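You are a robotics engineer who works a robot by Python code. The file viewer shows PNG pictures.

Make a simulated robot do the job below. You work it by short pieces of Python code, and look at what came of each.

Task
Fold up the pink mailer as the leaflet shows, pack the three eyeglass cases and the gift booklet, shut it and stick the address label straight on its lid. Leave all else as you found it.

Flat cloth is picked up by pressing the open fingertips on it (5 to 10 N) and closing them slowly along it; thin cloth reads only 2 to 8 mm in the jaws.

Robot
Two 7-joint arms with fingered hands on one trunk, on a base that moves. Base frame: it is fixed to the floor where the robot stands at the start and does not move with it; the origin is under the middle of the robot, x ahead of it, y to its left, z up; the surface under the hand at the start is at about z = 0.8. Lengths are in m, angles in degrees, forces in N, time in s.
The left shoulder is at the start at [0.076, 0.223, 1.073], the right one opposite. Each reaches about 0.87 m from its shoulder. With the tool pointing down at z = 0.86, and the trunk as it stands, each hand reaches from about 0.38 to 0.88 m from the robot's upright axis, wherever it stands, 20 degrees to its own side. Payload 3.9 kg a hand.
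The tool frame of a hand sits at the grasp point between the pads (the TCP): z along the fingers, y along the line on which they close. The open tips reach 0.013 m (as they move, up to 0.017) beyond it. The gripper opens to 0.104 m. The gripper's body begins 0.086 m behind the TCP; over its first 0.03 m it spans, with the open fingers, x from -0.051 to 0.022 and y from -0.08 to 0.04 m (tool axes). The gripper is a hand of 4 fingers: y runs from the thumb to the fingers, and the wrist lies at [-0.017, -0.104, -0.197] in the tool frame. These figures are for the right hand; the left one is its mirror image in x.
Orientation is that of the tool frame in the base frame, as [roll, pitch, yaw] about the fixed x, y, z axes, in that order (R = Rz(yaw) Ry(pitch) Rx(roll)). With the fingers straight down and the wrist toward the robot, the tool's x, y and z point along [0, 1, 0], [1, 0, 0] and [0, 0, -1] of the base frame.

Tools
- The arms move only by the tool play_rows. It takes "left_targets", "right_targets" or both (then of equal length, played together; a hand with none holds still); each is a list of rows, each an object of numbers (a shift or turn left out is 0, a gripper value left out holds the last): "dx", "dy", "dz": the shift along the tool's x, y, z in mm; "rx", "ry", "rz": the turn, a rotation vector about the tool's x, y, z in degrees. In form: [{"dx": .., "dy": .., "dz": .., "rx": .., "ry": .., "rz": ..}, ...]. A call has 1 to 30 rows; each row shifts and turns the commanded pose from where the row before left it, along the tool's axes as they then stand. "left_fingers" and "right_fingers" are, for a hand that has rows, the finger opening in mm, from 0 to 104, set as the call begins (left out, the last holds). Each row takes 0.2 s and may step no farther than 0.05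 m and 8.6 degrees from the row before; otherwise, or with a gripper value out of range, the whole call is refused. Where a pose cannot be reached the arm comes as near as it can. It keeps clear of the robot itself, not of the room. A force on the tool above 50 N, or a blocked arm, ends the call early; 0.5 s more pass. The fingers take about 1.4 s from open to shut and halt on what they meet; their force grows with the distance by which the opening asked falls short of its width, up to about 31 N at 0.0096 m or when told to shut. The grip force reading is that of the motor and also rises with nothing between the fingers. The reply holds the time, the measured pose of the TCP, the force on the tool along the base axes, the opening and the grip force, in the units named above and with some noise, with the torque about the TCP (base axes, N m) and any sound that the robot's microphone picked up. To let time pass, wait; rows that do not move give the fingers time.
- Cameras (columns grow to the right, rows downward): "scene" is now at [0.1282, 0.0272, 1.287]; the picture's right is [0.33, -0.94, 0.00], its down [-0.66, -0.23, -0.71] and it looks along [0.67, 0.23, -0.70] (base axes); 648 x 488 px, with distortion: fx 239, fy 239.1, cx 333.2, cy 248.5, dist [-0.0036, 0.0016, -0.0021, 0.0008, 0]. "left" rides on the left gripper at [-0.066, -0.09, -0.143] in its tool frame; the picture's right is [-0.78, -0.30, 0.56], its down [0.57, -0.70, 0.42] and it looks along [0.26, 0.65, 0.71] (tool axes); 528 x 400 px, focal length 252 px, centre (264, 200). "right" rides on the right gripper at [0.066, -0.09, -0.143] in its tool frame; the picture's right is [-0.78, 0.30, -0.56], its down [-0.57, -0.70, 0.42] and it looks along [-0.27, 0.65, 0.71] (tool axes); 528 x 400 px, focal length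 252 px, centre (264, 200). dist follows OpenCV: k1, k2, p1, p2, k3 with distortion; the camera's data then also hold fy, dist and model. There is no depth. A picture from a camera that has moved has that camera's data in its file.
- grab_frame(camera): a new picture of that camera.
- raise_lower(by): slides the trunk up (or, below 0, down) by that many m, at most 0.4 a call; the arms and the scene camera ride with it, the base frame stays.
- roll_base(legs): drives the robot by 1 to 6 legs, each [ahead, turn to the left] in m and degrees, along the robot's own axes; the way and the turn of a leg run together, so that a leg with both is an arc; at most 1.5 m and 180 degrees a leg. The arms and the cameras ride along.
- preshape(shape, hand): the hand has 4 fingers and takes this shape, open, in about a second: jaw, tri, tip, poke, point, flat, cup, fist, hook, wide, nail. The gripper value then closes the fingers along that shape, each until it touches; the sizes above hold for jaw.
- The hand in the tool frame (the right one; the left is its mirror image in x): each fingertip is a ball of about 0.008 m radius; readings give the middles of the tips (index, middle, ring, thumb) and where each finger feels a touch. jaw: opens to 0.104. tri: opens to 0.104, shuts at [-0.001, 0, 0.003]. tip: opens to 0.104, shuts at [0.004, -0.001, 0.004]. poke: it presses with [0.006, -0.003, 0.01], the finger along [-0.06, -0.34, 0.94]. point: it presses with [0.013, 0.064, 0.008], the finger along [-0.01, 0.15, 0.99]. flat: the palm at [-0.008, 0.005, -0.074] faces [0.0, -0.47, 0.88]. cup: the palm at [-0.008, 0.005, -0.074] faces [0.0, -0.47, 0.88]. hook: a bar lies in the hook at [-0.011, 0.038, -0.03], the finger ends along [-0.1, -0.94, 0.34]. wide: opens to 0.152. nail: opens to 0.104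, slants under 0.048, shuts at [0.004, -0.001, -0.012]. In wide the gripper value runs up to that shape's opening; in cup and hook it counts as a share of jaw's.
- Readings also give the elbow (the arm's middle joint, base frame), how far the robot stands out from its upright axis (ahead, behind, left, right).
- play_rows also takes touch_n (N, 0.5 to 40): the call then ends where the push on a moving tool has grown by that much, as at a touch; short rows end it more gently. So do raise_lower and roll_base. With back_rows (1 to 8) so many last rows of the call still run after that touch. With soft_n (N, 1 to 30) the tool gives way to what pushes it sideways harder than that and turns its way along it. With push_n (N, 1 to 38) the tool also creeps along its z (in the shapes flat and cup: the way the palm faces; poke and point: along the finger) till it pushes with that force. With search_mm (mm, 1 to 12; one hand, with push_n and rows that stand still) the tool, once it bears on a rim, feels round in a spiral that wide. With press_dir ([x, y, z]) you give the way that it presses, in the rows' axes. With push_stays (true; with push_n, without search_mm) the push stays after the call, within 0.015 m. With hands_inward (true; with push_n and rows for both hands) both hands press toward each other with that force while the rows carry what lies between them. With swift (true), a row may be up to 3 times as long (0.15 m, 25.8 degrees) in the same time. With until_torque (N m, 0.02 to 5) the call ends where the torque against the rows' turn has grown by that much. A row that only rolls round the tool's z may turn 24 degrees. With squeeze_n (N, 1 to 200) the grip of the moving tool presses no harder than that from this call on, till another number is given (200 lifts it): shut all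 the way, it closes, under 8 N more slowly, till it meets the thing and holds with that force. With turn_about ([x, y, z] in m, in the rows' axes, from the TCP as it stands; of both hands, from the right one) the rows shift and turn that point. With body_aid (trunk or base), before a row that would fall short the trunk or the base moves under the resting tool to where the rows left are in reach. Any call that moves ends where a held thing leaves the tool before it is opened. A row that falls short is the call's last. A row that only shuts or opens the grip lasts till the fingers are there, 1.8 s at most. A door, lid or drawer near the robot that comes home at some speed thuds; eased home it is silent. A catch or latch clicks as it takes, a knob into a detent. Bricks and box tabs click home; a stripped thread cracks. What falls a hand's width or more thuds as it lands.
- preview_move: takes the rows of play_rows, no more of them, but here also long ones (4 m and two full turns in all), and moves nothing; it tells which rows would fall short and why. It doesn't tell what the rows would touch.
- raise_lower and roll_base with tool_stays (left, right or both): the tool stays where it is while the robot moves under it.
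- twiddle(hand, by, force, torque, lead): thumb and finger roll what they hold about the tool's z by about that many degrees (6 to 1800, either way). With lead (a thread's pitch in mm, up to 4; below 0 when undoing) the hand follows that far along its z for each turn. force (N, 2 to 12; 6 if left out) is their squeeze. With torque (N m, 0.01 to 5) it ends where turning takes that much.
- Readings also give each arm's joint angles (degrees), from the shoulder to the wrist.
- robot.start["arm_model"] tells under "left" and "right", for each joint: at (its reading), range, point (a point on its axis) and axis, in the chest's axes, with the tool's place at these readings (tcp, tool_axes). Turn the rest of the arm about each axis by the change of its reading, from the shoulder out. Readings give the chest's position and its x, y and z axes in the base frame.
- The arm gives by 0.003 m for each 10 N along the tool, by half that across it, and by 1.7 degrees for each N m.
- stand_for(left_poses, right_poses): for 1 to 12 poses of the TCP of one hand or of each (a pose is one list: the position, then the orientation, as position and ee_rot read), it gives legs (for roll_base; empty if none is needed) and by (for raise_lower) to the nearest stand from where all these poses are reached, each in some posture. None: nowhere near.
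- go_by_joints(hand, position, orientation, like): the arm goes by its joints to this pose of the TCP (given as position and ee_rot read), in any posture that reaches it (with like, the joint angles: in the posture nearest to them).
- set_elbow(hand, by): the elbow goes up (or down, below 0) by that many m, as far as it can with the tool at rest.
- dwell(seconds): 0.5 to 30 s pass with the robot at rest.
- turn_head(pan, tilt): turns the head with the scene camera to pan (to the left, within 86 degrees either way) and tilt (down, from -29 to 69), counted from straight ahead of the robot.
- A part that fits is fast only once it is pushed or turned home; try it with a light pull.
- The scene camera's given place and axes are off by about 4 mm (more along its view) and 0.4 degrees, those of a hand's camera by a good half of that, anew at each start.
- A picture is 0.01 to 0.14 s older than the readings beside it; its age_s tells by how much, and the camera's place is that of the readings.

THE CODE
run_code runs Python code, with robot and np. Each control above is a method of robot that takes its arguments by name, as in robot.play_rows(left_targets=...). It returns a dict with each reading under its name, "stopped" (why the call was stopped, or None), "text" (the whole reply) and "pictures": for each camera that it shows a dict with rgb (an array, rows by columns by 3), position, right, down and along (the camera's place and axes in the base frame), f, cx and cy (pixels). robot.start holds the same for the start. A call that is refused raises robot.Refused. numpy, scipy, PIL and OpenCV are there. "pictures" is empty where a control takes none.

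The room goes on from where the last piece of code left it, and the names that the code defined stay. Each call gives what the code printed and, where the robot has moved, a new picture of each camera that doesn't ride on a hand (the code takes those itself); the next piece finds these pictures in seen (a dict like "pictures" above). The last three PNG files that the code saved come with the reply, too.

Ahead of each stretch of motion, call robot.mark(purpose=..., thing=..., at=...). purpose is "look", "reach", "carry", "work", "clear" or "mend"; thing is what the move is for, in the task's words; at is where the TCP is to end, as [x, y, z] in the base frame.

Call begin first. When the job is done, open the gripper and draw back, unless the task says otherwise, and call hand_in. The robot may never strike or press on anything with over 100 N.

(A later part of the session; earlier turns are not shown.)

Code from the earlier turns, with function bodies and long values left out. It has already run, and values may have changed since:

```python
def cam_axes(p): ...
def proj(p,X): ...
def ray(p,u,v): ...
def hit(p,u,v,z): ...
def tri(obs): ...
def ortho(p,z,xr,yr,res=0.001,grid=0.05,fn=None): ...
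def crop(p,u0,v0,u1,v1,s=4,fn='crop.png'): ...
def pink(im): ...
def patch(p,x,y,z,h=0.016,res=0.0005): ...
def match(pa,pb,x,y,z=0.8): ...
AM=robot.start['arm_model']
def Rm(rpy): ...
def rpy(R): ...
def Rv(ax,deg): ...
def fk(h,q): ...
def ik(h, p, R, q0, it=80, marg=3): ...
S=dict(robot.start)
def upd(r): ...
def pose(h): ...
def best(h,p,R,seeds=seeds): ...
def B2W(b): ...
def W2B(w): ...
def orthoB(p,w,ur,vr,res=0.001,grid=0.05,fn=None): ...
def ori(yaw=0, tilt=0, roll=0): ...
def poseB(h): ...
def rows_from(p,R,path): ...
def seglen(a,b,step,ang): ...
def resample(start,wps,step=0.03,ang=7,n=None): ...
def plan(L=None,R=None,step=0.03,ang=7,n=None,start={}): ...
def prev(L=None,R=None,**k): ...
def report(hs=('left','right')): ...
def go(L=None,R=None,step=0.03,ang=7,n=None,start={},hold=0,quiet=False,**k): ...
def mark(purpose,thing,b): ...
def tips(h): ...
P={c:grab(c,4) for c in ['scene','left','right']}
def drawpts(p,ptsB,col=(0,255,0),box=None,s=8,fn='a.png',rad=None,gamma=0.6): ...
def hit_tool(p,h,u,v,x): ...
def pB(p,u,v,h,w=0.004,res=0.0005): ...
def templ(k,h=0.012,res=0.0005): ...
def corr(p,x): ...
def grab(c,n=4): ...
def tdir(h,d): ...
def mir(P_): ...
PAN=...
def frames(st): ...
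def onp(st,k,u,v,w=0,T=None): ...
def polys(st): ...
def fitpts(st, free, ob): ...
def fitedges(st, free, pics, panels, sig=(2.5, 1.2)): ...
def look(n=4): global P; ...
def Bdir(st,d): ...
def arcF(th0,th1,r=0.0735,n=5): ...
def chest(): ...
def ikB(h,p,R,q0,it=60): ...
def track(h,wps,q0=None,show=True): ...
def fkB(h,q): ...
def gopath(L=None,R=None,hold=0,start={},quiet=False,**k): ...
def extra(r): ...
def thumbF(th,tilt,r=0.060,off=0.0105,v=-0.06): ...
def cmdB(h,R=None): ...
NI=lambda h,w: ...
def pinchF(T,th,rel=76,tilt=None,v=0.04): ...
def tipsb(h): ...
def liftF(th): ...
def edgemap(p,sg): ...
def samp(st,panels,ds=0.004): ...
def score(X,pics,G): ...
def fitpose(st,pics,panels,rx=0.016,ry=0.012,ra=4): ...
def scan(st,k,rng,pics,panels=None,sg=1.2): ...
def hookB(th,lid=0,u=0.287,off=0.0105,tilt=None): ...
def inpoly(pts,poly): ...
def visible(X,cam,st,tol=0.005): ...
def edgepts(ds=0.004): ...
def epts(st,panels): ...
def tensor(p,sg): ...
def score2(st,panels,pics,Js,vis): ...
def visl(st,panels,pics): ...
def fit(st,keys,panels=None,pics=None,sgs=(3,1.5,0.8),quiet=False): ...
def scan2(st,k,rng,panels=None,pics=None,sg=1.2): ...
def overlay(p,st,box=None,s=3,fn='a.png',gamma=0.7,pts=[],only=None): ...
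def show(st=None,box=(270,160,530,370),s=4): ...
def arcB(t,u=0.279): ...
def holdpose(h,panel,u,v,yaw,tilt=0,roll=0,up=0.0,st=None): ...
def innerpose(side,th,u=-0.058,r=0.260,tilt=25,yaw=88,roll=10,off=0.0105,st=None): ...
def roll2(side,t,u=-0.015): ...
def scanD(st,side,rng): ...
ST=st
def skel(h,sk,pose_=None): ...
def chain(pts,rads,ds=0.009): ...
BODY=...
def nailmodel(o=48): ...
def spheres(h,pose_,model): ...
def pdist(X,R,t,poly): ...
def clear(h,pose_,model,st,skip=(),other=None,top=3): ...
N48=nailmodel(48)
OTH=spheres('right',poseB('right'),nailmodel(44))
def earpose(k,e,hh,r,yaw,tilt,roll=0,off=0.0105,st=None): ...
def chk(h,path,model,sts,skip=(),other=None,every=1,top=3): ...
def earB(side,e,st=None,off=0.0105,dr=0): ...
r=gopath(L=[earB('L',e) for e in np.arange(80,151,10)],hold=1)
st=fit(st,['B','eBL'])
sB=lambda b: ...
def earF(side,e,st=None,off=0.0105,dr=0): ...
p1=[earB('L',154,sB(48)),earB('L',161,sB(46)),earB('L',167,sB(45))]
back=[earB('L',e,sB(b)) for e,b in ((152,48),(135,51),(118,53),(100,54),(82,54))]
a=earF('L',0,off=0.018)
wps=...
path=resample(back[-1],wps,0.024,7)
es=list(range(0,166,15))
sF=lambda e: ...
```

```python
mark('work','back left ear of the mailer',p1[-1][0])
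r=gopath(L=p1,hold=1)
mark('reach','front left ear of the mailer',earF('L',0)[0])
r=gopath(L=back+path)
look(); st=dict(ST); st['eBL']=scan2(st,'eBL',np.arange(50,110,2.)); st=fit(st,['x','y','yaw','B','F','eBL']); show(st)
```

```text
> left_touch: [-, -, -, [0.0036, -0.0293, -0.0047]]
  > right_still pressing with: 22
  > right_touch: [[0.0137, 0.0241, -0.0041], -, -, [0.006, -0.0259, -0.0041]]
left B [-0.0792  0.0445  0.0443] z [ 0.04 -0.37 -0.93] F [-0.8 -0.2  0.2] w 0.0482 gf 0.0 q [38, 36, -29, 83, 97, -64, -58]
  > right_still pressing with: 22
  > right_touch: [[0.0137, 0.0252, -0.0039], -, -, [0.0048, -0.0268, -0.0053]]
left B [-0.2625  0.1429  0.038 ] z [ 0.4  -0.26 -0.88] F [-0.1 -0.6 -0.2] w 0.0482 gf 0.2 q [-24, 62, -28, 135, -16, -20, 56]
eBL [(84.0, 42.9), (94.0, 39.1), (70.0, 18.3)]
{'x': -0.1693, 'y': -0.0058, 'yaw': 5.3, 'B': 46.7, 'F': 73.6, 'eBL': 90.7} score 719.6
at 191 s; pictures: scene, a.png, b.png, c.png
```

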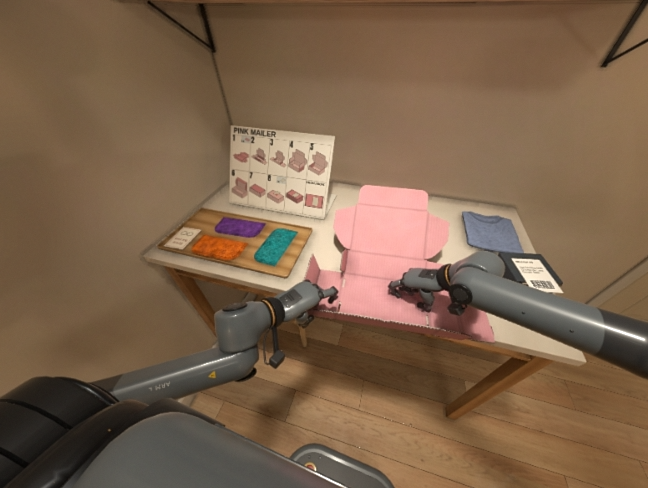

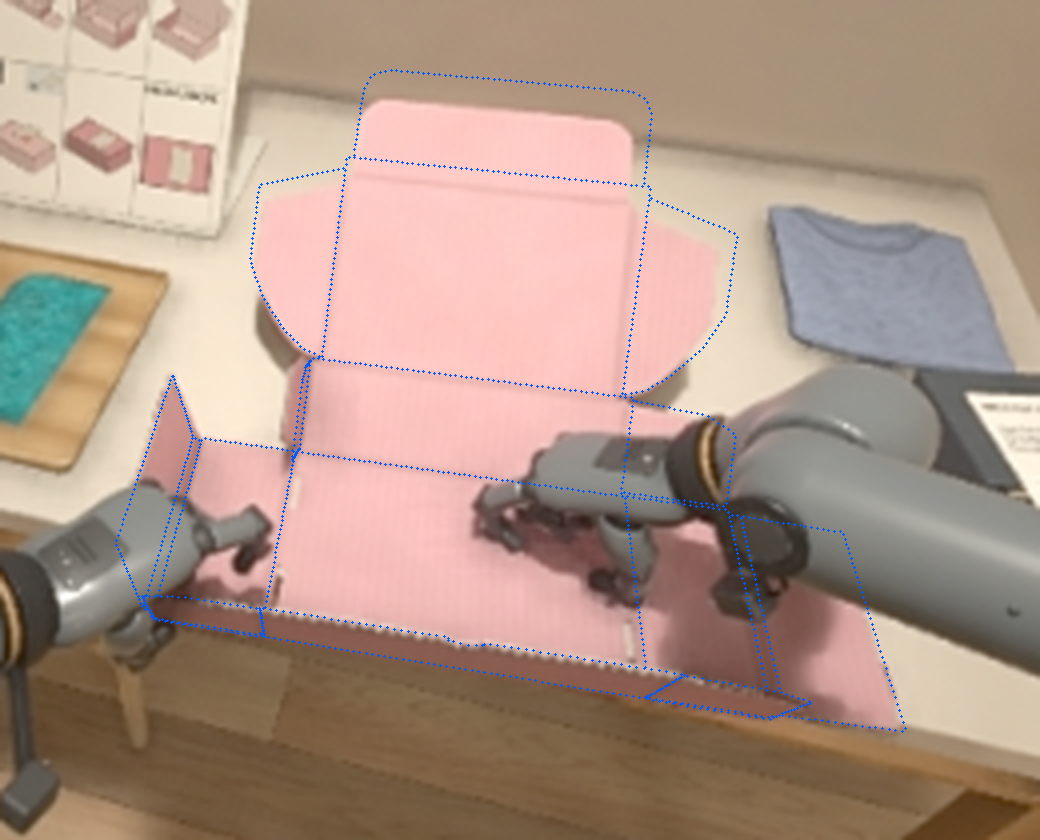

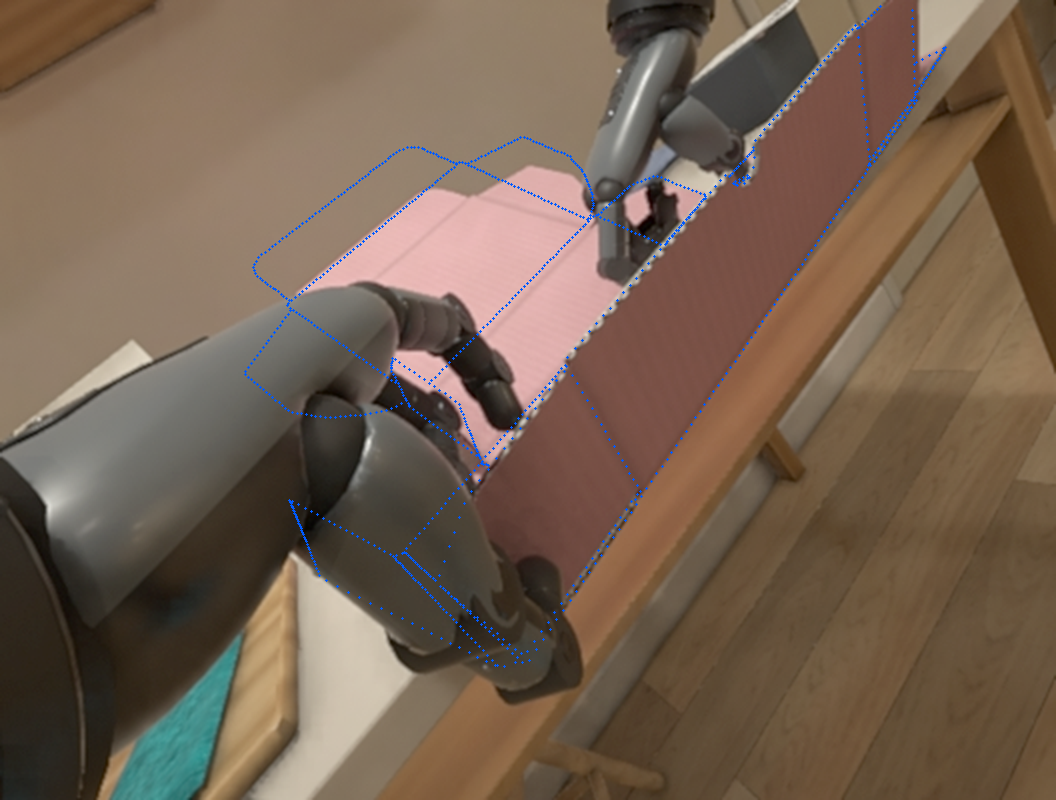

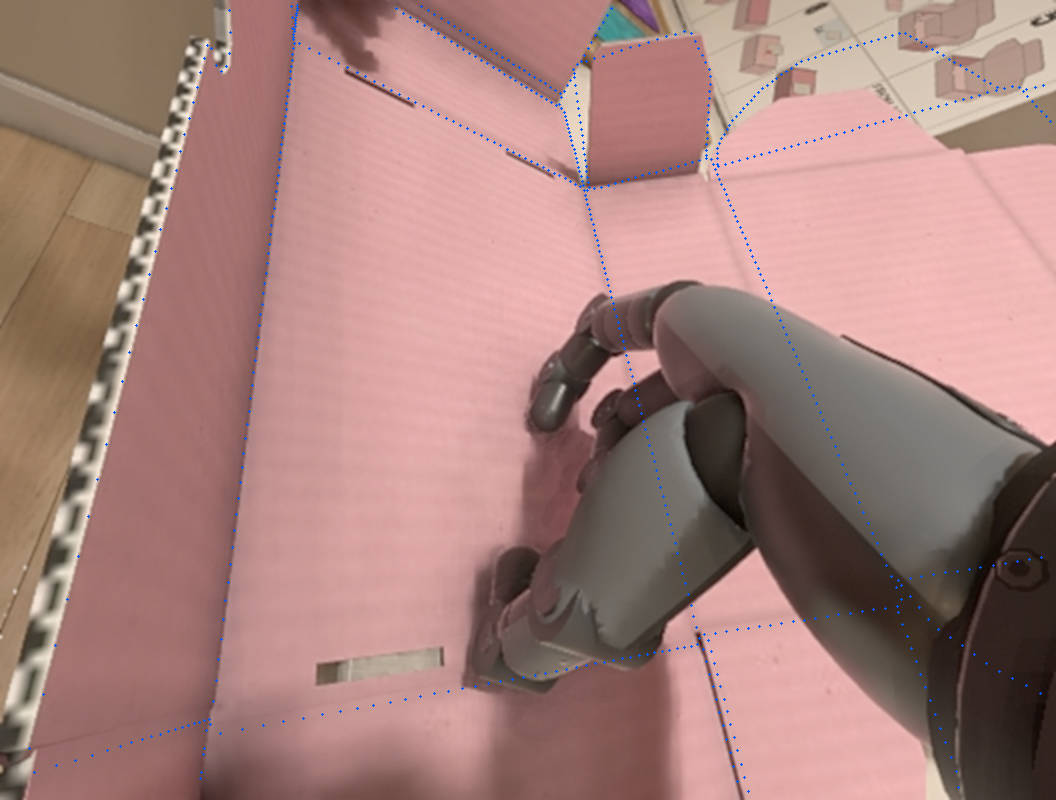

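```python
st['B']=scan2(st,'B',np.arange(25,50,1.),['B','eBR','lid','wL','wR','tuck']); st['eBL']=scan2(st,'eBL',np.arange(60,110,1.)); st=fit(st,['B','eBL','lid']); ST.update(B=st['B'],eBL=st['eBL'])
def earF(side,e,st=None,off=0.0105,dr=0):
    f=np.clip(e/150,0,1.1); return earpose('eF'+side,e,0.039-0.007*np.clip((e-90)/60,0,1),0.058-0.006*f+dr,38+52*np.clip((e-30)/120,0,1),28-6*f,0,off,st)
sF=lambda e:{**ST,'F':73.5-2*np.clip((e-100)/50,0,1)}
es=[105,135,150,160]; chk('left',[earF('L',e,sF(e)) for e in es],N48,[{**sF(e),'eFL':e} for e in es],[('ttip','eFL')],OTH)
mark('work','front left ear of the mailer',earF('L',152,sF(152))[0])
r=gopath(L=[earF('L',e,sF(e)) for e in np.arange(8,153,9)],hold=1)
look(); st=dict(ST); st['eFL']=145; st['F']=scan2(st,'F',np.arange(50,85,1.),['F','eFR']); st['eFL']=scan2(st,'eFL',np.arange(100,170,2.)); st=fit(st,['x','y','yaw','F','eFL']); show(st)
```

```text
B [(37.0, 346.9), (47.0, 161.5)]
eBL [(94.0, 36.9), (82.0, 35.7), (71.0, 31.3)]
{'B': 39.7, 'eBL': 93.7, 'lid': -3.8} score 930.3
0 [-0.204  0.075  0.055] [('thumb-eFL', 9), ('middle-eFL', 10), ('ring-eFL', 25)]
1 [-0.219  0.045  0.048] [('thumb-eFL', 7), ('middle-eFL', 12), ('itip-eFL', 27)]
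2 [-0.231  0.034  0.044] [('thumb-eFL', 5), ('middle-eFL', 14), ('thumb-F', 22)]
3 [-0.237  0.028  0.041] [('thumb-eFL', 4), ('thumb-F', 14), ('itip-F', 16)]
  > left_touch: [-, -, -, [-0.0062, -0.0284, -0.0034]]
  > right_still pressing with: 22
  > right_touch: [[0.0137, 0.0237, -0.0033], -, -, [0.0046, -0.0267, -0.0052]]
left B [-0.2308  0.0345  0.0444] z [ 0.04 -0.37 -0.93] F [ 0.2 -0.5  0.5] w 0.0482 gf 0.0 q [76, 72, -113, 114, 15, 19, 49]
F [(70.0, 131.1), (72.0, 129.8), (60.0, 87.2)]
eFL [(150.0, 40.3), (166.0, 30.8), (140.0, 26.9)]
{'x': -0.1693, 'y': -0.0045, 'yaw': 5.3, 'F': 69.2, 'eFL': 152.3} score 719.9
at 195 s; pictures: scene, a.png, b.png, c.png
```

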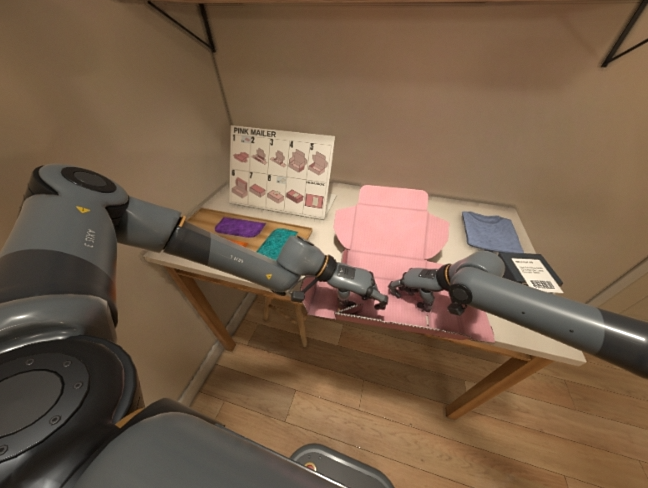

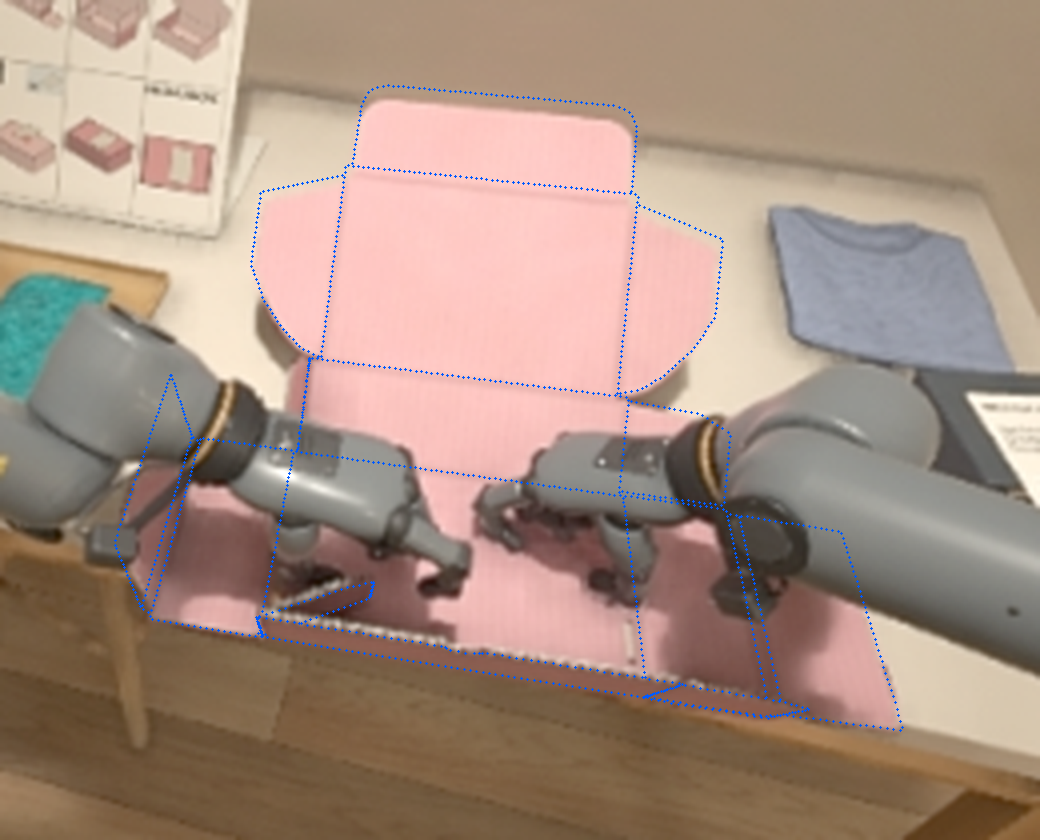

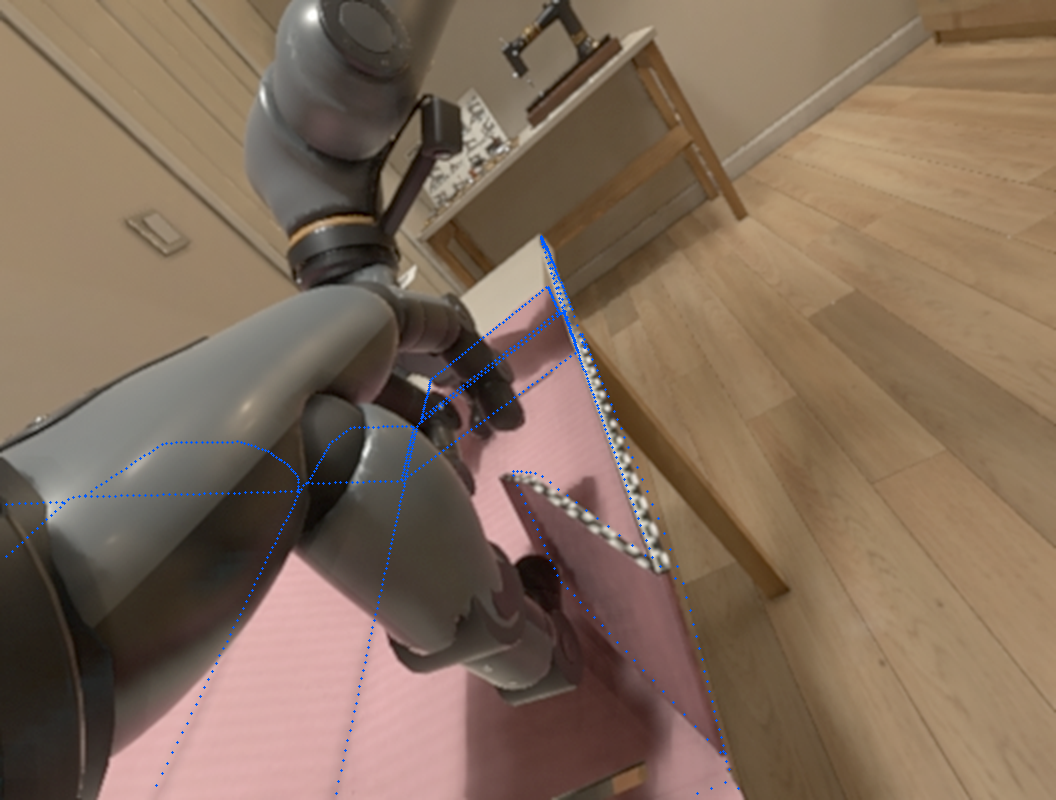

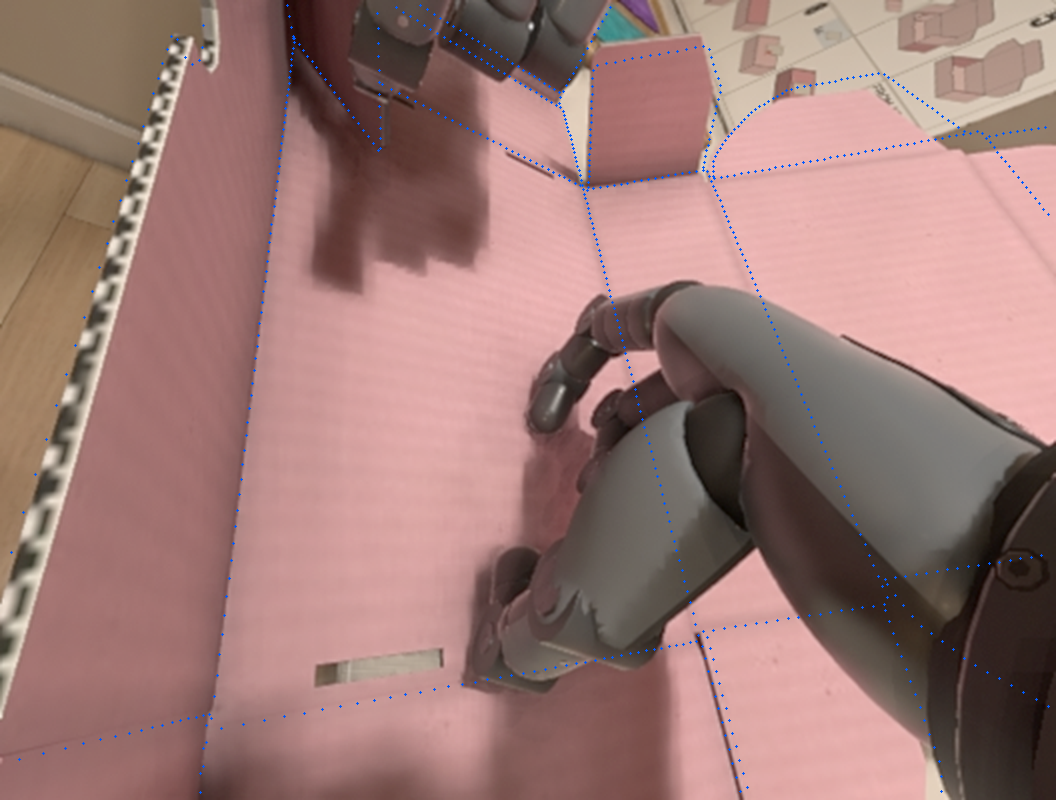

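```python
ST.update(y=-0.0055,x=-0.1694,B=37,eBL=83,F=73)
JT=np.array([0,-0.06,0.001])
def sidepose(side,al,d,u,yaw,tilt,roll=0,off=0.0105,st=None,tip=JT):
    st=st or ST; s=1 if side=='L' else -1
    R=ori(st['yaw']-s*yaw,tilt,s*roll)
    return onp({**st,'s'+side:al},'s'+side,u,s*(0.1235+d),-off)-R@tip,R
p1=[earF('L',158,{**ST,'F':70}),earF('L',163,{**ST,'F':69})]
back=[earF('L',e,{**ST,'F':72}) for e in (150,134,118,102,84)]
hov=sidepose('L',0,0.135,-0.06,72,45,0,off=-0.055)
wps=[(back[-1][0]+[0,0.008,0.05],ori(-62,28)),(np.array([-0.215,0.19,0.125]),ori(-66,36)),hov]
path=resample(back[-1],wps,0.028,7); chk('left',path,N48,{**ST,'eFL':82},(),OTH)
q=track('left',p1+back+path[::2]+[path[-1]])
for yaw in (60,72,85):
  for tilt in (45,55,65):
    print(yaw,tilt,end=' '); track('left',[sidepose('L',0,0.068,-0.055,yaw,tilt)],q0=[-12,50,4,109,109,-71,-85])
print(AM['left']['range'])
```

```text
0 [-0.204  0.102  0.082] [('ttip-eFL', 3), ('thumb-eFL', 12), ('middle-eFL', 35)]
1 [-0.204  0.106  0.107] [('ttip-eFL', 19), ('thumb-eFL', 24), ('thumb-iL', 41)]
2 [-0.207  0.13   0.112] [('thumb-iL', 23), ('ttip-eFL', 40), ('ttip-iL', 45)]
3 [-0.21   0.154  0.117] [('thumb-iL', 16), ('ttip-iL', 31), ('itip-eFL', 57)]
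4 [-0.213  0.178  0.123] [('thumb-iL', 27), ('ttip-iL', 29), ('itip-eFL', 71)]
5 [-0.222  0.196  0.116] [('ttip-iL', 28), ('thumb-iL', 31), ('itip-iL', 66)]
6 [-0.237  0.208  0.1  ] [('ttip-iL', 26), ('thumb-iL', 33), ('itip-iL', 46)]
[-0.237  0.03   0.042] [65, 72, -101, 112, -5, 19, 65] marg 32 err 0.0 0.0 elbow [-0.41  0.45  0.35] wrist [-0.24  0.2   0.19]
[-0.241  0.028  0.041] [59, 72, -93, 110, -17, 21, 76] marg 34 err 0.0 0.0 elbow [-0.42  0.45  0.33] wrist [-0.24  0.2   0.19]
[-0.23   0.035  0.043] [54, 71, -86, 107, -24, 25, 81] marg 37 err 0.0 0.0 elbow [-0.43  0.46  0.32] wrist [-0.23  0.21  0.19]
[-0.218  0.047  0.049] [49, 73, -81, 109, -25, 20, 84] marg 35 err 0.0 0.0 elbow [-0.44  0.47  0.32] wrist [-0.24  0.22  0.19]
[-0.209  0.062  0.053] [44, 76, -77, 111, -25, 15, 86] marg 32 err 0.0 0.0 elbow [-0.46  0.48  0.32] wrist [-0.25  0.23  0.19]
[-0.204  0.079  0.056] [39, 79, -73, 115, -22, 9, 85] marg 28 err 0.0 0.0 elbow [-0.48  0.49  0.32] wrist [-0.27  0.24  0.19]
[-0.204  0.098  0.057] [29, 81, -66, 119, -20, 2, 83] marg 24 err 0.0 0.0 elbow [-0.5   0.5   0.31] wrist [-0.29  0.25  0.19]
[-0.204  0.102  0.082] [28, 84, -61, 120, -20, 7, 84] marg 24 err 0.0 0.0 elbow [-0.51  0.5   0.32] wrist [-0.28  0.27  0.21]
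[-0.207  0.13   0.112] [15, 86, -45, 119, -16, 18, 79] marg 25 err 0.0 0.0 elbow [-0.54  0.51  0.33] wrist [-0.28  0.31  0.23]
[-0.213  0.178  0.123] [-1, 87, -30, 116, -8, 30, 69] marg 28 err 0.0 0.0 elbow [-0.57  0.52  0.33] wrist [-0.28  0.37  0.22]
[-0.237  0.208  0.1  ] [-14, 80, -23, 111, -2, 42, 54] marg 33 err 0.0 0.0 elbow [-0.61  0.51  0.29] wrist [-0.31  0.41  0.16]
[-0.237  0.208  0.1  ] [-14, 81, -23, 111, -1, 42, 53] marg 32 err 0.0 0.0 elbow [-0.61  0.51  0.3 ] wrist [-0.31  0.41  0.16]
60 45 [-0.218  0.146  0.034] [-19, 29, 1, 123, 96, -45, -65] marg 20 err 0.0 0.0 elbow [-0.68  0.37  0.11] wrist [-0.33  0.33  0.1 ]
60 55 [-0.223  0.153  0.041] [-20, 17, 9, 119, 105, -56, -78] marg 25 err 0.0 0.0 elbow [-0.69  0.32  0.09] wrist [-0.34  0.34  0.07]
60 65 [-0.228  0.16   0.046] [-19, 9, 15, 113, 114, -65, -87] marg 31 err 0.0 0.0 elbow [-0.69  0.28  0.08] wrist [-0.34  0.35  0.03]
72 45 [-0.225  0.142  0.034] [-13, 28, 4, 117, 102, -60, -70] marg 27 err 0.0 0.0 elbow [-0.65  0.37  0.1 ] wrist [-0.29  0.34  0.1 ]
72 55 [-0.229  0.149  0.041] [-13, 20, 10, 112, 110, -68, -79] marg 32 err 0.0 0.0 elbow [-0.65  0.33  0.09] wrist [-0.3   0.36  0.07]
72 65 [-0.232  0.158  0.046] [-12, 13, 16, 106, 117, -76, -85] marg 36 err 0.0 0.0 elbow [-0.65  0.31  0.08] wrist [-0.31  0.37  0.03]
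85 45 [-0.235  0.139  0.034] [-6, 31, 3, 109, 109, -73, -74] marg 34 err 0.0 0.0 elbow [-0.61  0.38  0.11] wrist [-0.26  0.35  0.1 ]
85 55 [-0.236  0.147  0.041] [-6, 24, 9, 103, 115, -80, -80] marg 35 err 0.0 0.0 elbow [-0.61  0.35  0.09] wrist [-0.26  0.37  0.07]
85 65 [-0.238  0.156  0.046] [-5, 19, 13, 97, 122, -86, -84] marg 28 err 0.0 0.0 elbow [-0.61  0.33  0.09] wrist [-0.26  0.38  0.03]
[[-66.0, 170.0], [-23.0, 147.0], [-147.0, 147.0], [2.0, 144.0], [-164.0, 164.0], [-115.0, 115.0], [-172.0, 172.0]]
at 195 s; pictures: none, as the robot has not moved
```

```python
seq=[p1[-1],back[2],back[-1]]+wps+[sidepose('L',0,0.10,-0.055,72,55),sidepose('L',0,0.068,-0.055,72,55),sidepose('L',45,0.06,-0.04,80,50),sidepose('L',90,0.055,-0.02,88,40),sidepose('L',125,0.05,-0.015,90,30),sidepose('L',90,0.05,-0.012,90,0),sidepose('L',90,0.03,-0.012,90,0)]
print(robot.preview_move(left_targets=rows_from(*poseB('left'),seq))['text'])
q=track('left',seq)
```

```text
every row is in reach
left fingertips at the last pose, as now bent (base frame): [[0.473, 0.121, 0.844], [0.482, 0.161, 0.878], [0.499, 0.17, 0.886], [0.461, 0.184, 0.845]]
[-0.241  0.028  0.041] [65, 72, -101, 112, -4, 18, 65] marg 31 err 0.0 0.0 elbow [-0.41  0.45  0.35] wrist [-0.24  0.2   0.19]
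[-0.209  0.062  0.053] [52, 78, -87, 115, -6, 11, 69] marg 28 err 0.0 0.0 elbow [-0.45  0.47  0.34] wrist [-0.25  0.23  0.19]
[-0.204  0.098  0.057] [29, 81, -66, 122, -6, -1, 69] marg 21 err 0.0 0.0 elbow [-0.5   0.5   0.31] wrist [-0.29  0.25  0.19]
[-0.204  0.106  0.107] [31, 87, -62, 122, -8, 10, 74] marg 21 err 0.0 0.0 elbow [-0.51  0.5   0.34] wrist [-0.28  0.28  0.23]
[-0.215  0.19   0.125] [0, 93, -34, 117, 4, 32, 58] marg 27 err 0.0 0.0 elbow [-0.57  0.52  0.35] wrist [-0.28  0.38  0.22]
[-0.237  0.208  0.1  ] [-10, 87, -31, 114, 10, 42, 45] marg 30 err 0.0 0.0 elbow [-0.6   0.52  0.33] wrist [-0.31  0.41  0.16]
[-0.232  0.181  0.041] [-3, 70, -41, 102, 8, 49, 37] marg 42 err 0.0 0.0 elbow [-0.59  0.5   0.24] wrist [-0.3   0.39  0.07]
[-0.229  0.149  0.041] [-1, 68, -43, 104, 8, 44, 36] marg 40 err 0.0 0.0 elbow [-0.58  0.49  0.23] wrist [-0.3   0.36  0.07]
[-0.215  0.127  0.083] [11, 74, -49, 105, 2, 43, 49] marg 38 err 0.0 0.0 elbow [-0.54  0.49  0.26] wrist [-0.26  0.34  0.13]
[-0.196  0.081  0.096] [32, 72, -61, 101, -10, 41, 66] marg 42 err 0.0 0.0 elbow [-0.48  0.48  0.28] wrist [-0.21  0.29  0.18]
[-0.189  0.045  0.079] [44, 68, -71, 99, -22, 35, 79] marg 45 err 0.0 0.0 elbow [-0.44  0.46  0.29] wrist [-0.19  0.23  0.2 ]
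[-0.188  0.067  0.052] [72, 67, -92, 96, -54, 38, 119] marg 48 err 0.0 0.0 elbow [-0.38  0.42  0.37] wrist [-0.18  0.17  0.25]
[-0.188  0.067  0.033] [68, 65, -89, 94, -57, 38, 119] marg 50 err 0.0 0.0 elbow [-0.38  0.42  0.35] wrist [-0.18  0.17  0.23]
at 195 s; pictures: scene
```

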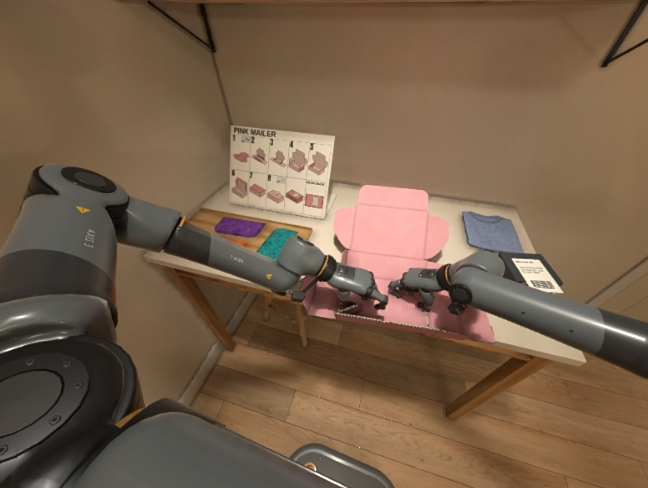

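```python
mark('work','front left ear of the mailer',p1[-1][0])
r=gopath(L=p1,hold=1,quiet=True)
mark('reach','left side wall of the mailer',hov[0])
r=gopath(L=back+path)
r=upd(robot.preshape(shape='jaw',hand='left')); extra(r); report(); print(S['left_fingertips'])
look(); st=dict(ST); st['eFL']=scan2(st,'eFL',np.arange(50,110,1.)); st=fit(st,['x','y','yaw','F','eFL','bL']); show(st)
```

```text
> right_still pressing with: 22
  > right_touch: [[0.0141, 0.0248, -0.0036], -, -, [0.0055, -0.0253, -0.0051]]
left B [-0.2355  0.2059  0.1   ] z [ 0.28 -0.65 -0.7 ] F [ 0.1 -0.  -0.1] w 0.0478 gf 0.0 q [30, 100, -78, 120, 34, 46, 26]
  > right_still pressing with: 22
  > right_touch: [[0.0139, 0.0251, -0.0038], -, -, [0.0059, -0.0256, -0.0047]]
left B [-0.2355  0.2057  0.1001] z [ 0.28 -0.65 -0.7 ] F [-0.1  0.5  0. ] w 0.0952 gf 0.0 q [31, 100, -78, 120, 34, 46, 26]
right B [-0.1529 -0.076  -0.0011] z [ 0.01  0.01 -1.  ] F [-2.3 -1.1 21.4] w 0.044 gf 0.0 q [61, 56, -78, 105, 81, -36, -10]
[[-0.0121, 0.056, 0.0039], [0.0107, 0.0531, 0.0048], [0.0333, 0.0555, 0.0012], [0.0, -0.0598, 0.0015]]
eFL [(86.0, 43.7), (51.0, 17.5)]
{'x': -0.1698, 'y': -0.0061, 'yaw': 5.5, 'F': 69.5, 'eFL': 80.2, 'bL': 41.0} score 966.6
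at 200 s; pictures: scene, a.png, b.png, c.png
```

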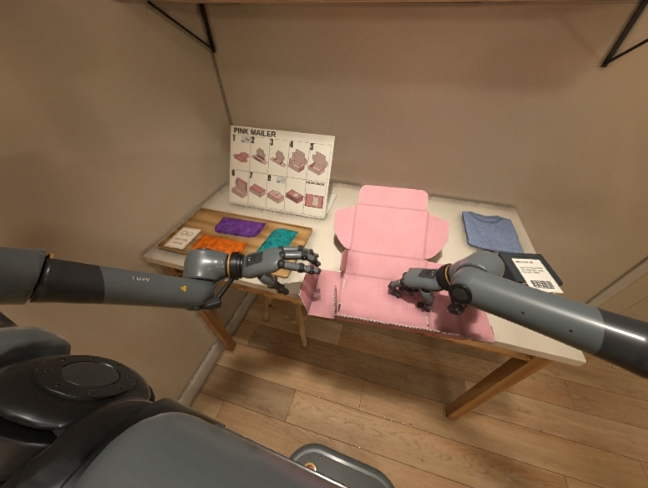

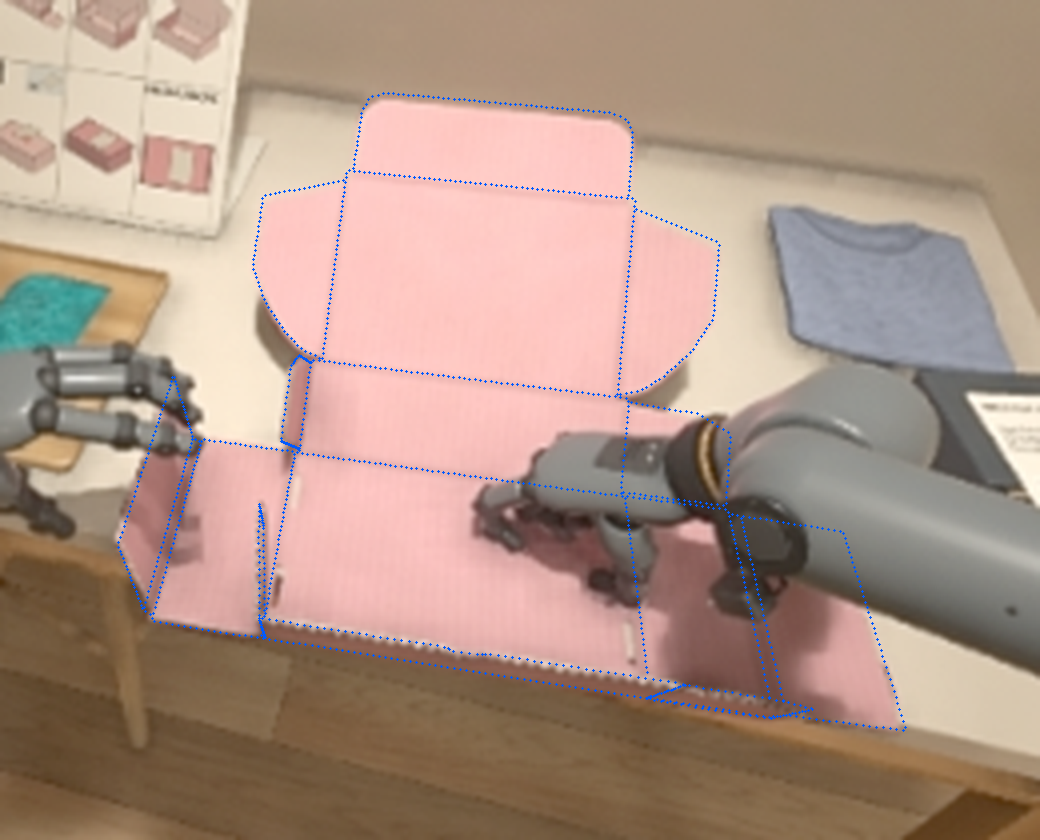

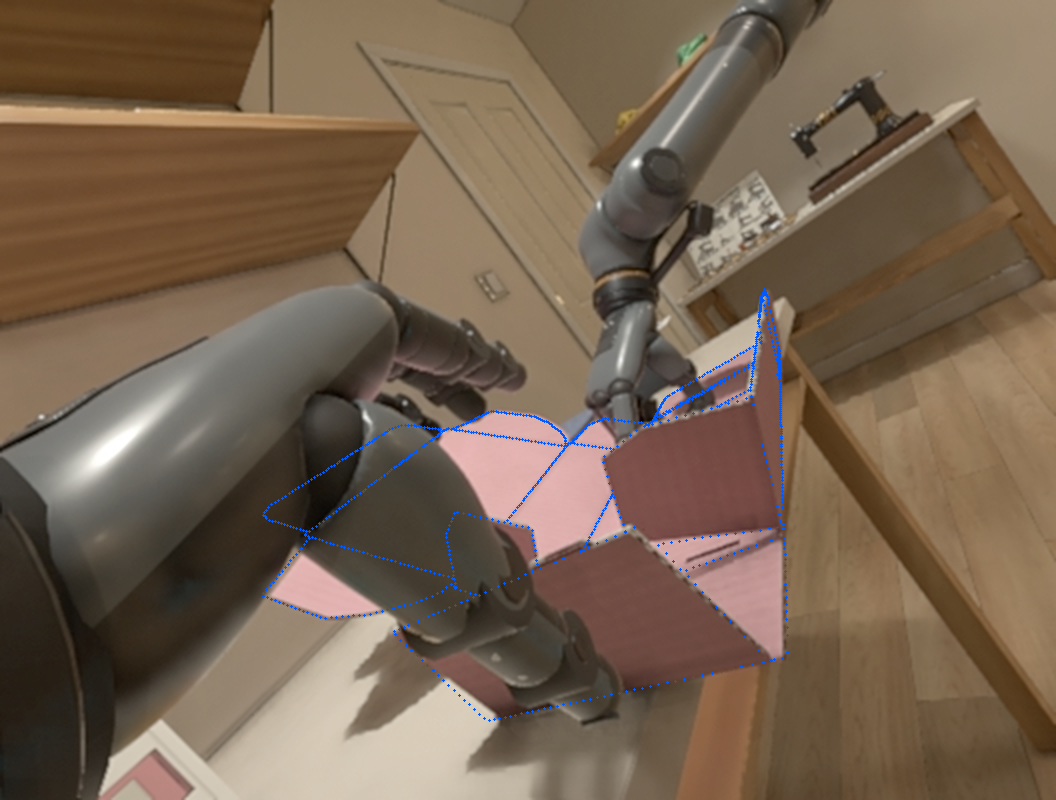

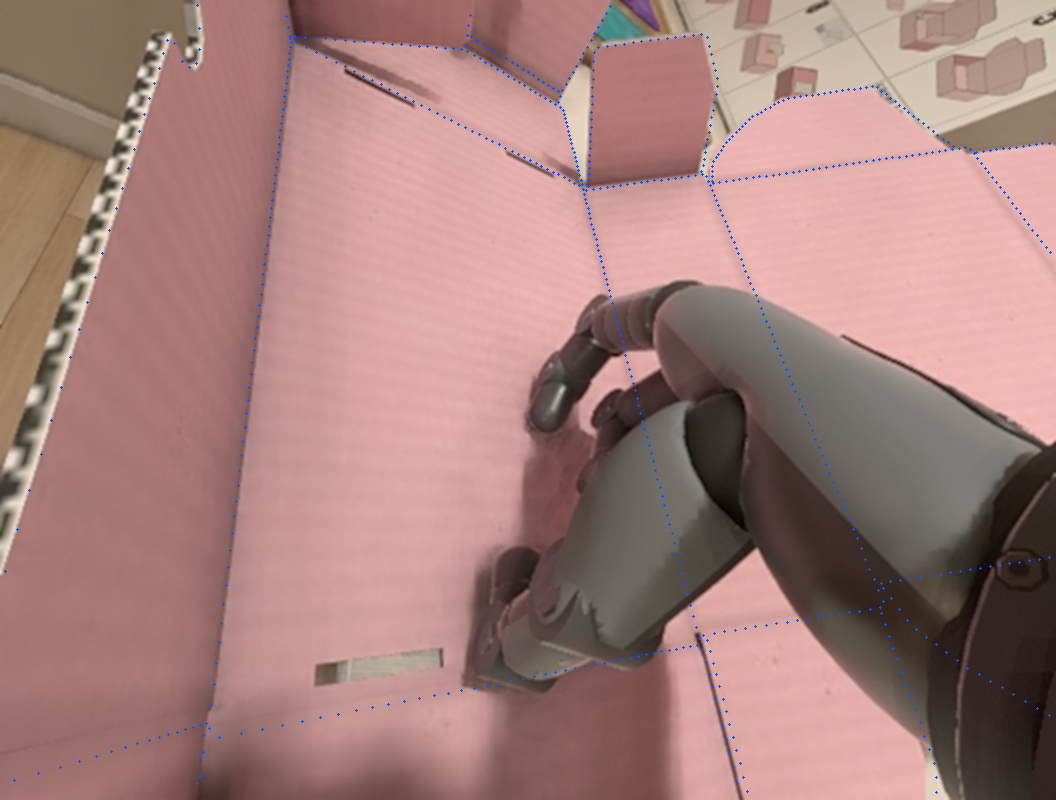

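```python
ST.update(x=-0.1697,y=-0.006,yaw=5.45,F=69.5,eFL=80.5,bL=40.5,iL=40)
def jawmodel(o=104):
    f=o/104; ty=-(0.009+0.051*f); fy=0.008+0.0515*f
    M={'ttip':[(0,ty,0.002,0.008)],'thumb':chain([(0,ty,-0.008),(0,ty+0.001-0.006*(1-f),-0.021),(0,-0.03-0.017*f,-0.046),(0,-0.018-0.005*f,-0.075)],[0.008,0.010,0.012,0.016])}
    for n_,x0,x1,xm,dz in (('index',0.007,0.012,0.012,0),('middle',-0.011,-0.011,-0.011,0),('ring',-0.03,-0.035,-0.035,-0.004)):
        x=x0+(x1-x0)*f
        M[n_[0]+'tip']=[(x,fy,0.004+dz,0.008)]
        M[n_]=chain([(x,fy+0.002,-0.006+dz),(x,fy+0.004+0.004*(1-f),-0.018+dz),((x+xm)/2,0.034+0.021*f,-0.04+dz),(xm,0.025,-0.08+dz)],[0.008,0.009,0.010,0.011])
    return {**M,**BODY}
J104=jawmodel(104)
X,r_,_=spheres('left',poseB('left'),J104)
drawpts(P['scene'],X[r_<0.017],box=(250,235,335,305),s=12,fn='a.png',rad=0.009); drawpts(P['left'],X[r_<0.017][:26],box=(0,0,528,400),s=2,fn='b.png',rad=0.009)
def needfold(pose_,st,side,h,model,lo=80):
    for a in range(lo,181,2):
        X,r,names=spheres(h,pose_,model); T=frames({**st,'b'+side:a/2,'i'+side:a/2})
        if (pdist(X,*T['i'+side],PAN['i'+side][3])-r-0.0015).min()>0: return a
for tilt in (50,60,70):
  for yaw in (70,85):
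    for d in (0.076,0.070):
        ps=sidepose('L',0,d,-0.055,yaw,tilt,off=0.012); a=needfold(ps,ST,'L','left',J104)
        print(tilt,yaw,d,'fold',a,clear('left',ps,J104,{**ST,'bL':(a or 80)/2,'iL':(a or 80)/2},(),OTH,5))
```

```text
50 70 0.076 fold 80 [('index-eFL', -2), ('thumb-iL', 0), ('thumb-bL', 0), ('itip-eFL', 1), ('thumb-sL', 1)]
50 70 0.07 fold 162 [('thumb-bL', -3), ('thumb-sL', -3), ('thumb-iL', 0), ('index-eFL', 2), ('ttip-sL', 3)]
50 85 0.076 fold 80 [('index-eFL', -4), ('middle-eFL', -2), ('itip-eFL', -1), ('mtip-eFL', 0), ('thumb-iL', 1)]
50 85 0.07 fold 150 [('thumb-bL', -2), ('thumb-sL', -2), ('thumb-iL', 0), ('index-eFL', 0), ('middle-eFL', 2)]
60 70 0.076 fold 80 [('itip-eFL', 2), ('thumb-bL', 3), ('thumb-sL', 3), ('ttip-bL', 3), ('ttip-sL', 3)]
60 70 0.07 fold 112 [('thumb-bL', -1), ('thumb-sL', -1), ('thumb-iL', 0), ('itip-eFL', 0), ('ttip-sL', 3)]
60 85 0.076 fold 80 [('thumb-bL', 3), ('itip-eFL', 3), ('ttip-bL', 3), ('ttip-sL', 3), ('mtip-eFL', 3)]
60 85 0.07 fold 98 [('thumb-sL', -1), ('thumb-bL', -1), ('thumb-iL', 0), ('itip-eFL', 0), ('mtip-eFL', 1)]
70 70 0.076 fold 80 [('ttip-bL', 3), ('ttip-sL', 3), ('thumb-bL', 4), ('thumb-sL', 4), ('thumb-iL', 5)]
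70 70 0.07 fold 80 [('thumb-bL', 0), ('thumb-sL', 0), ('thumb-iL', 1), ('ttip-sL', 3), ('ttip-bL', 4)]
70 85 0.076 fold 80 [('ttip-bL', 3), ('ttip-sL', 3), ('thumb-bL', 4), ('thumb-sL', 5), ('thumb-iL', 5)]
70 85 0.07 fold 80 [('thumb-bL', 1), ('thumb-sL', 1), ('thumb-iL', 2), ('ttip-sL', 3), ('ttip-bL', 4)]
at 200 s; pictures: a.png, b.png
```

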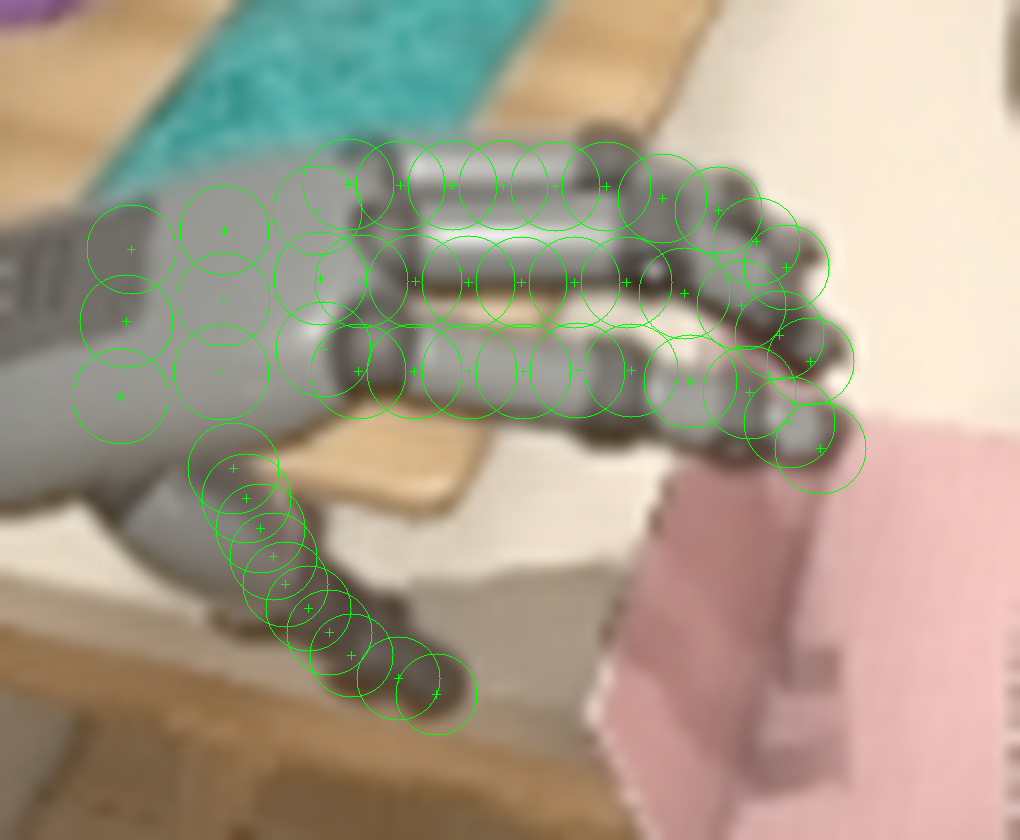

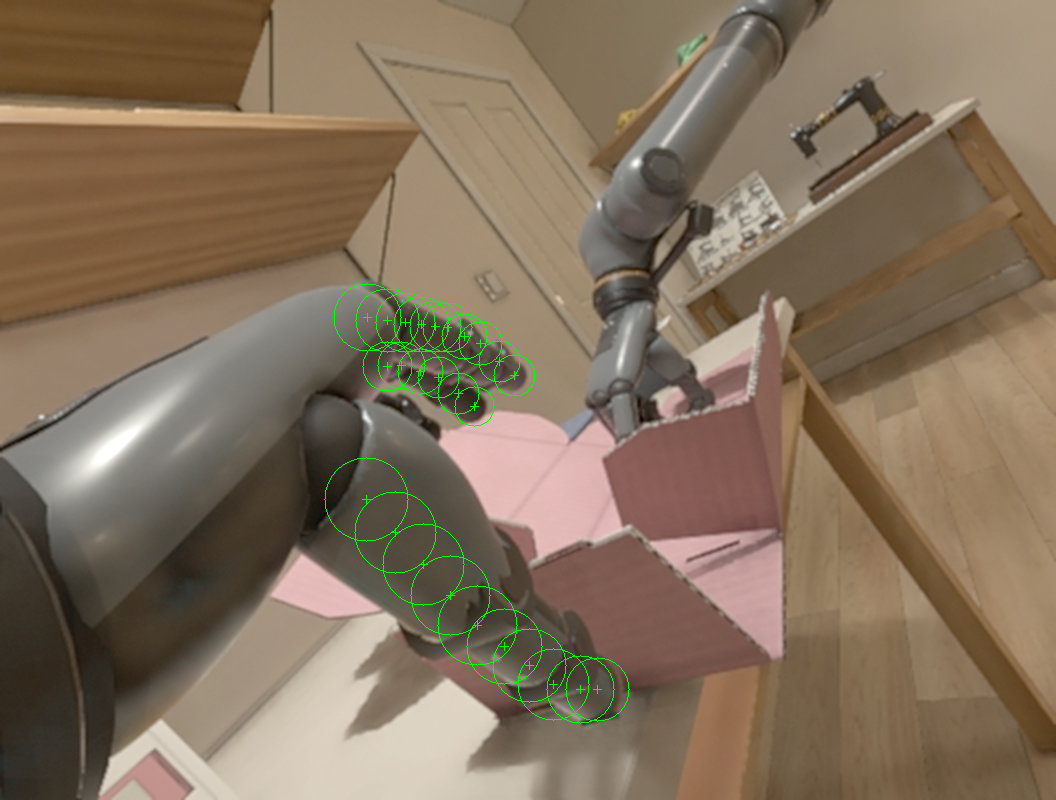

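```python
def lift(side,al,u=-0.053):
    return sidepose(side,al,np.interp(al,[0,20,115],[0.066,0.064,0.053]),u,np.interp(al,[0,30,90],[70,70,85]),np.interp(al,[0,25,60,90,120],[69,67,52,42,34]),off=np.interp(al,[0,20],[0.013,0.0105]))
a=sidepose('L',0,0.108,-0.057,70,69,off=0.012)
wps=[(a[0]+[0,0.008,0.03],ori(-66,60)),a,sidepose('L',0,0.067,-0.053,70,69,off=0.015)]
path=resample(poseB('left'),wps,0.02,7); chk('left',path,J104,ST,(),OTH,top=4)
als=[0,10,20,30,45,60,75,90,105,115]
chk('left',[lift('L',x) for x in als],J104,[{**ST,'sL':x} for x in als],[('ttip','sL')],OTH,top=4)
print(robot.preview_move(left_targets=rows_from(*poseB('left'),path+[lift('L',x) for x in als]))['text'])
q=track('left',[path[3],path[-1],lift('L',30),lift('L',60),lift('L',90),lift('L',115)])
```

```text
0 [-0.237  0.207  0.089] [('ttip-iL', 33), ('thumb-iL', 40), ('ttip-table', 49), ('ttip-bL', 50)]
1 [-0.239  0.208  0.078] [('ttip-iL', 32), ('thumb-iL', 39), ('ttip-bL', 39), ('ttip-table', 40)]
2 [-0.24   0.205  0.061] [('ttip-iL', 26), ('ttip-bL', 27), ('ttip-table', 31), ('rtip-iL', 31)]
3 [-0.239  0.197  0.046] [('rtip-iL', 19), ('ttip-iL', 21), ('ttip-bL', 21), ('ring-iL', 22)]
4 [-0.235  0.179  0.044] [('ttip-sL', 9), ('ttip-bL', 9), ('ttip-iL', 10), ('thumb-iL', 12)]
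5 [-0.232  0.16   0.043] [('thumb-iL', 1), ('thumb-bL', 1), ('thumb-sL', 2), ('ttip-sL', 6)]
0 [-0.232  0.159  0.045] [('thumb-bL', -1), ('thumb-iL', -1), ('thumb-sL', 0), ('ttip-bL', 6)]
1 [-0.231  0.158  0.057] [('thumb-sL', 0), ('thumb-bL', 0), ('thumb-iL', 1), ('ttip-bL', 6)]
2 [-0.231  0.155  0.069] [('thumb-sL', 0), ('thumb-bL', 0), ('thumb-iL', 3), ('ttip-bL', 5)]
3 [-0.229  0.149  0.079] [('thumb-sL', 2), ('thumb-bL', 2), ('thumb-iL', 5), ('ttip-bL', 6)]
4 [-0.228  0.134  0.089] [('thumb-sL', 3), ('thumb-bL', 3), ('ttip-bL', 7), ('thumb-iL', 8)]
5 [-0.227  0.116  0.096] [('thumb-sL', 4), ('thumb-bL', 5), ('ttip-bL', 9), ('thumb-iL', 11)]
6 [-0.227  0.098  0.099] [('thumb-sL', 6), ('thumb-bL', 8), ('ttip-bL', 10), ('ttip-eFL', 10)]
7 [-0.227  0.079  0.098] [('ttip-eFL', -4), ('thumb-eFL', 2), ('thumb-sL', 7), ('thumb-bL', 10)]
8 [-0.225  0.062  0.094] [('thumb-eFL', -8), ('ttip-eFL', -1), ('thumb-sL', 8), ('ttip-bL', 13)]
9 [-0.224  0.052  0.089] [('thumb-eFL', -7), ('ttip-eFL', 8), ('thumb-sL', 9), ('ttip-bL', 14)]
every row is in reach
left fingertips at the last pose, as now bent (base frame): [[0.449, 0.082, 0.922], [0.471, 0.09, 0.921], [0.492, 0.102, 0.925], [0.421, 0.177, 0.855]]
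[-0.239  0.197  0.046] [15, 77, -71, 100, 36, 68, 15] marg 43 err 0.0 0.0 elbow [-0.54  0.5   0.27] wrist [-0.32  0.4   0.02]
[-0.232  0.16   0.043] [12, 72, -65, 101, 33, 62, 15] marg 42 err 0.0 0.0 elbow [-0.54  0.49  0.25] wrist [-0.31  0.37  0.02]
[-0.229  0.149  0.079] [10, 78, -59, 111, 34, 53, 16] marg 33 err 0.0 0.0 elbow [-0.55  0.5   0.28] wrist [-0.31  0.36  0.07]
[-0.227  0.116  0.096] [18, 82, -60, 115, 22, 39, 32] marg 28 err 0.0 0.0 elbow [-0.53  0.5   0.3 ] wrist [-0.28  0.33  0.13]
[-0.227  0.079  0.098] [31, 80, -67, 113, 5, 34, 51] marg 30 err 0.0 0.0 elbow [-0.5   0.49  0.31] wrist [-0.25  0.29  0.17]
[-0.224  0.052  0.089] [37, 76, -70, 113, -6, 26, 63] marg 31 err 0.0 0.0 elbow [-0.47  0.48  0.31] wrist [-0.24  0.25  0.19]
at 200 s; pictures: scene
```

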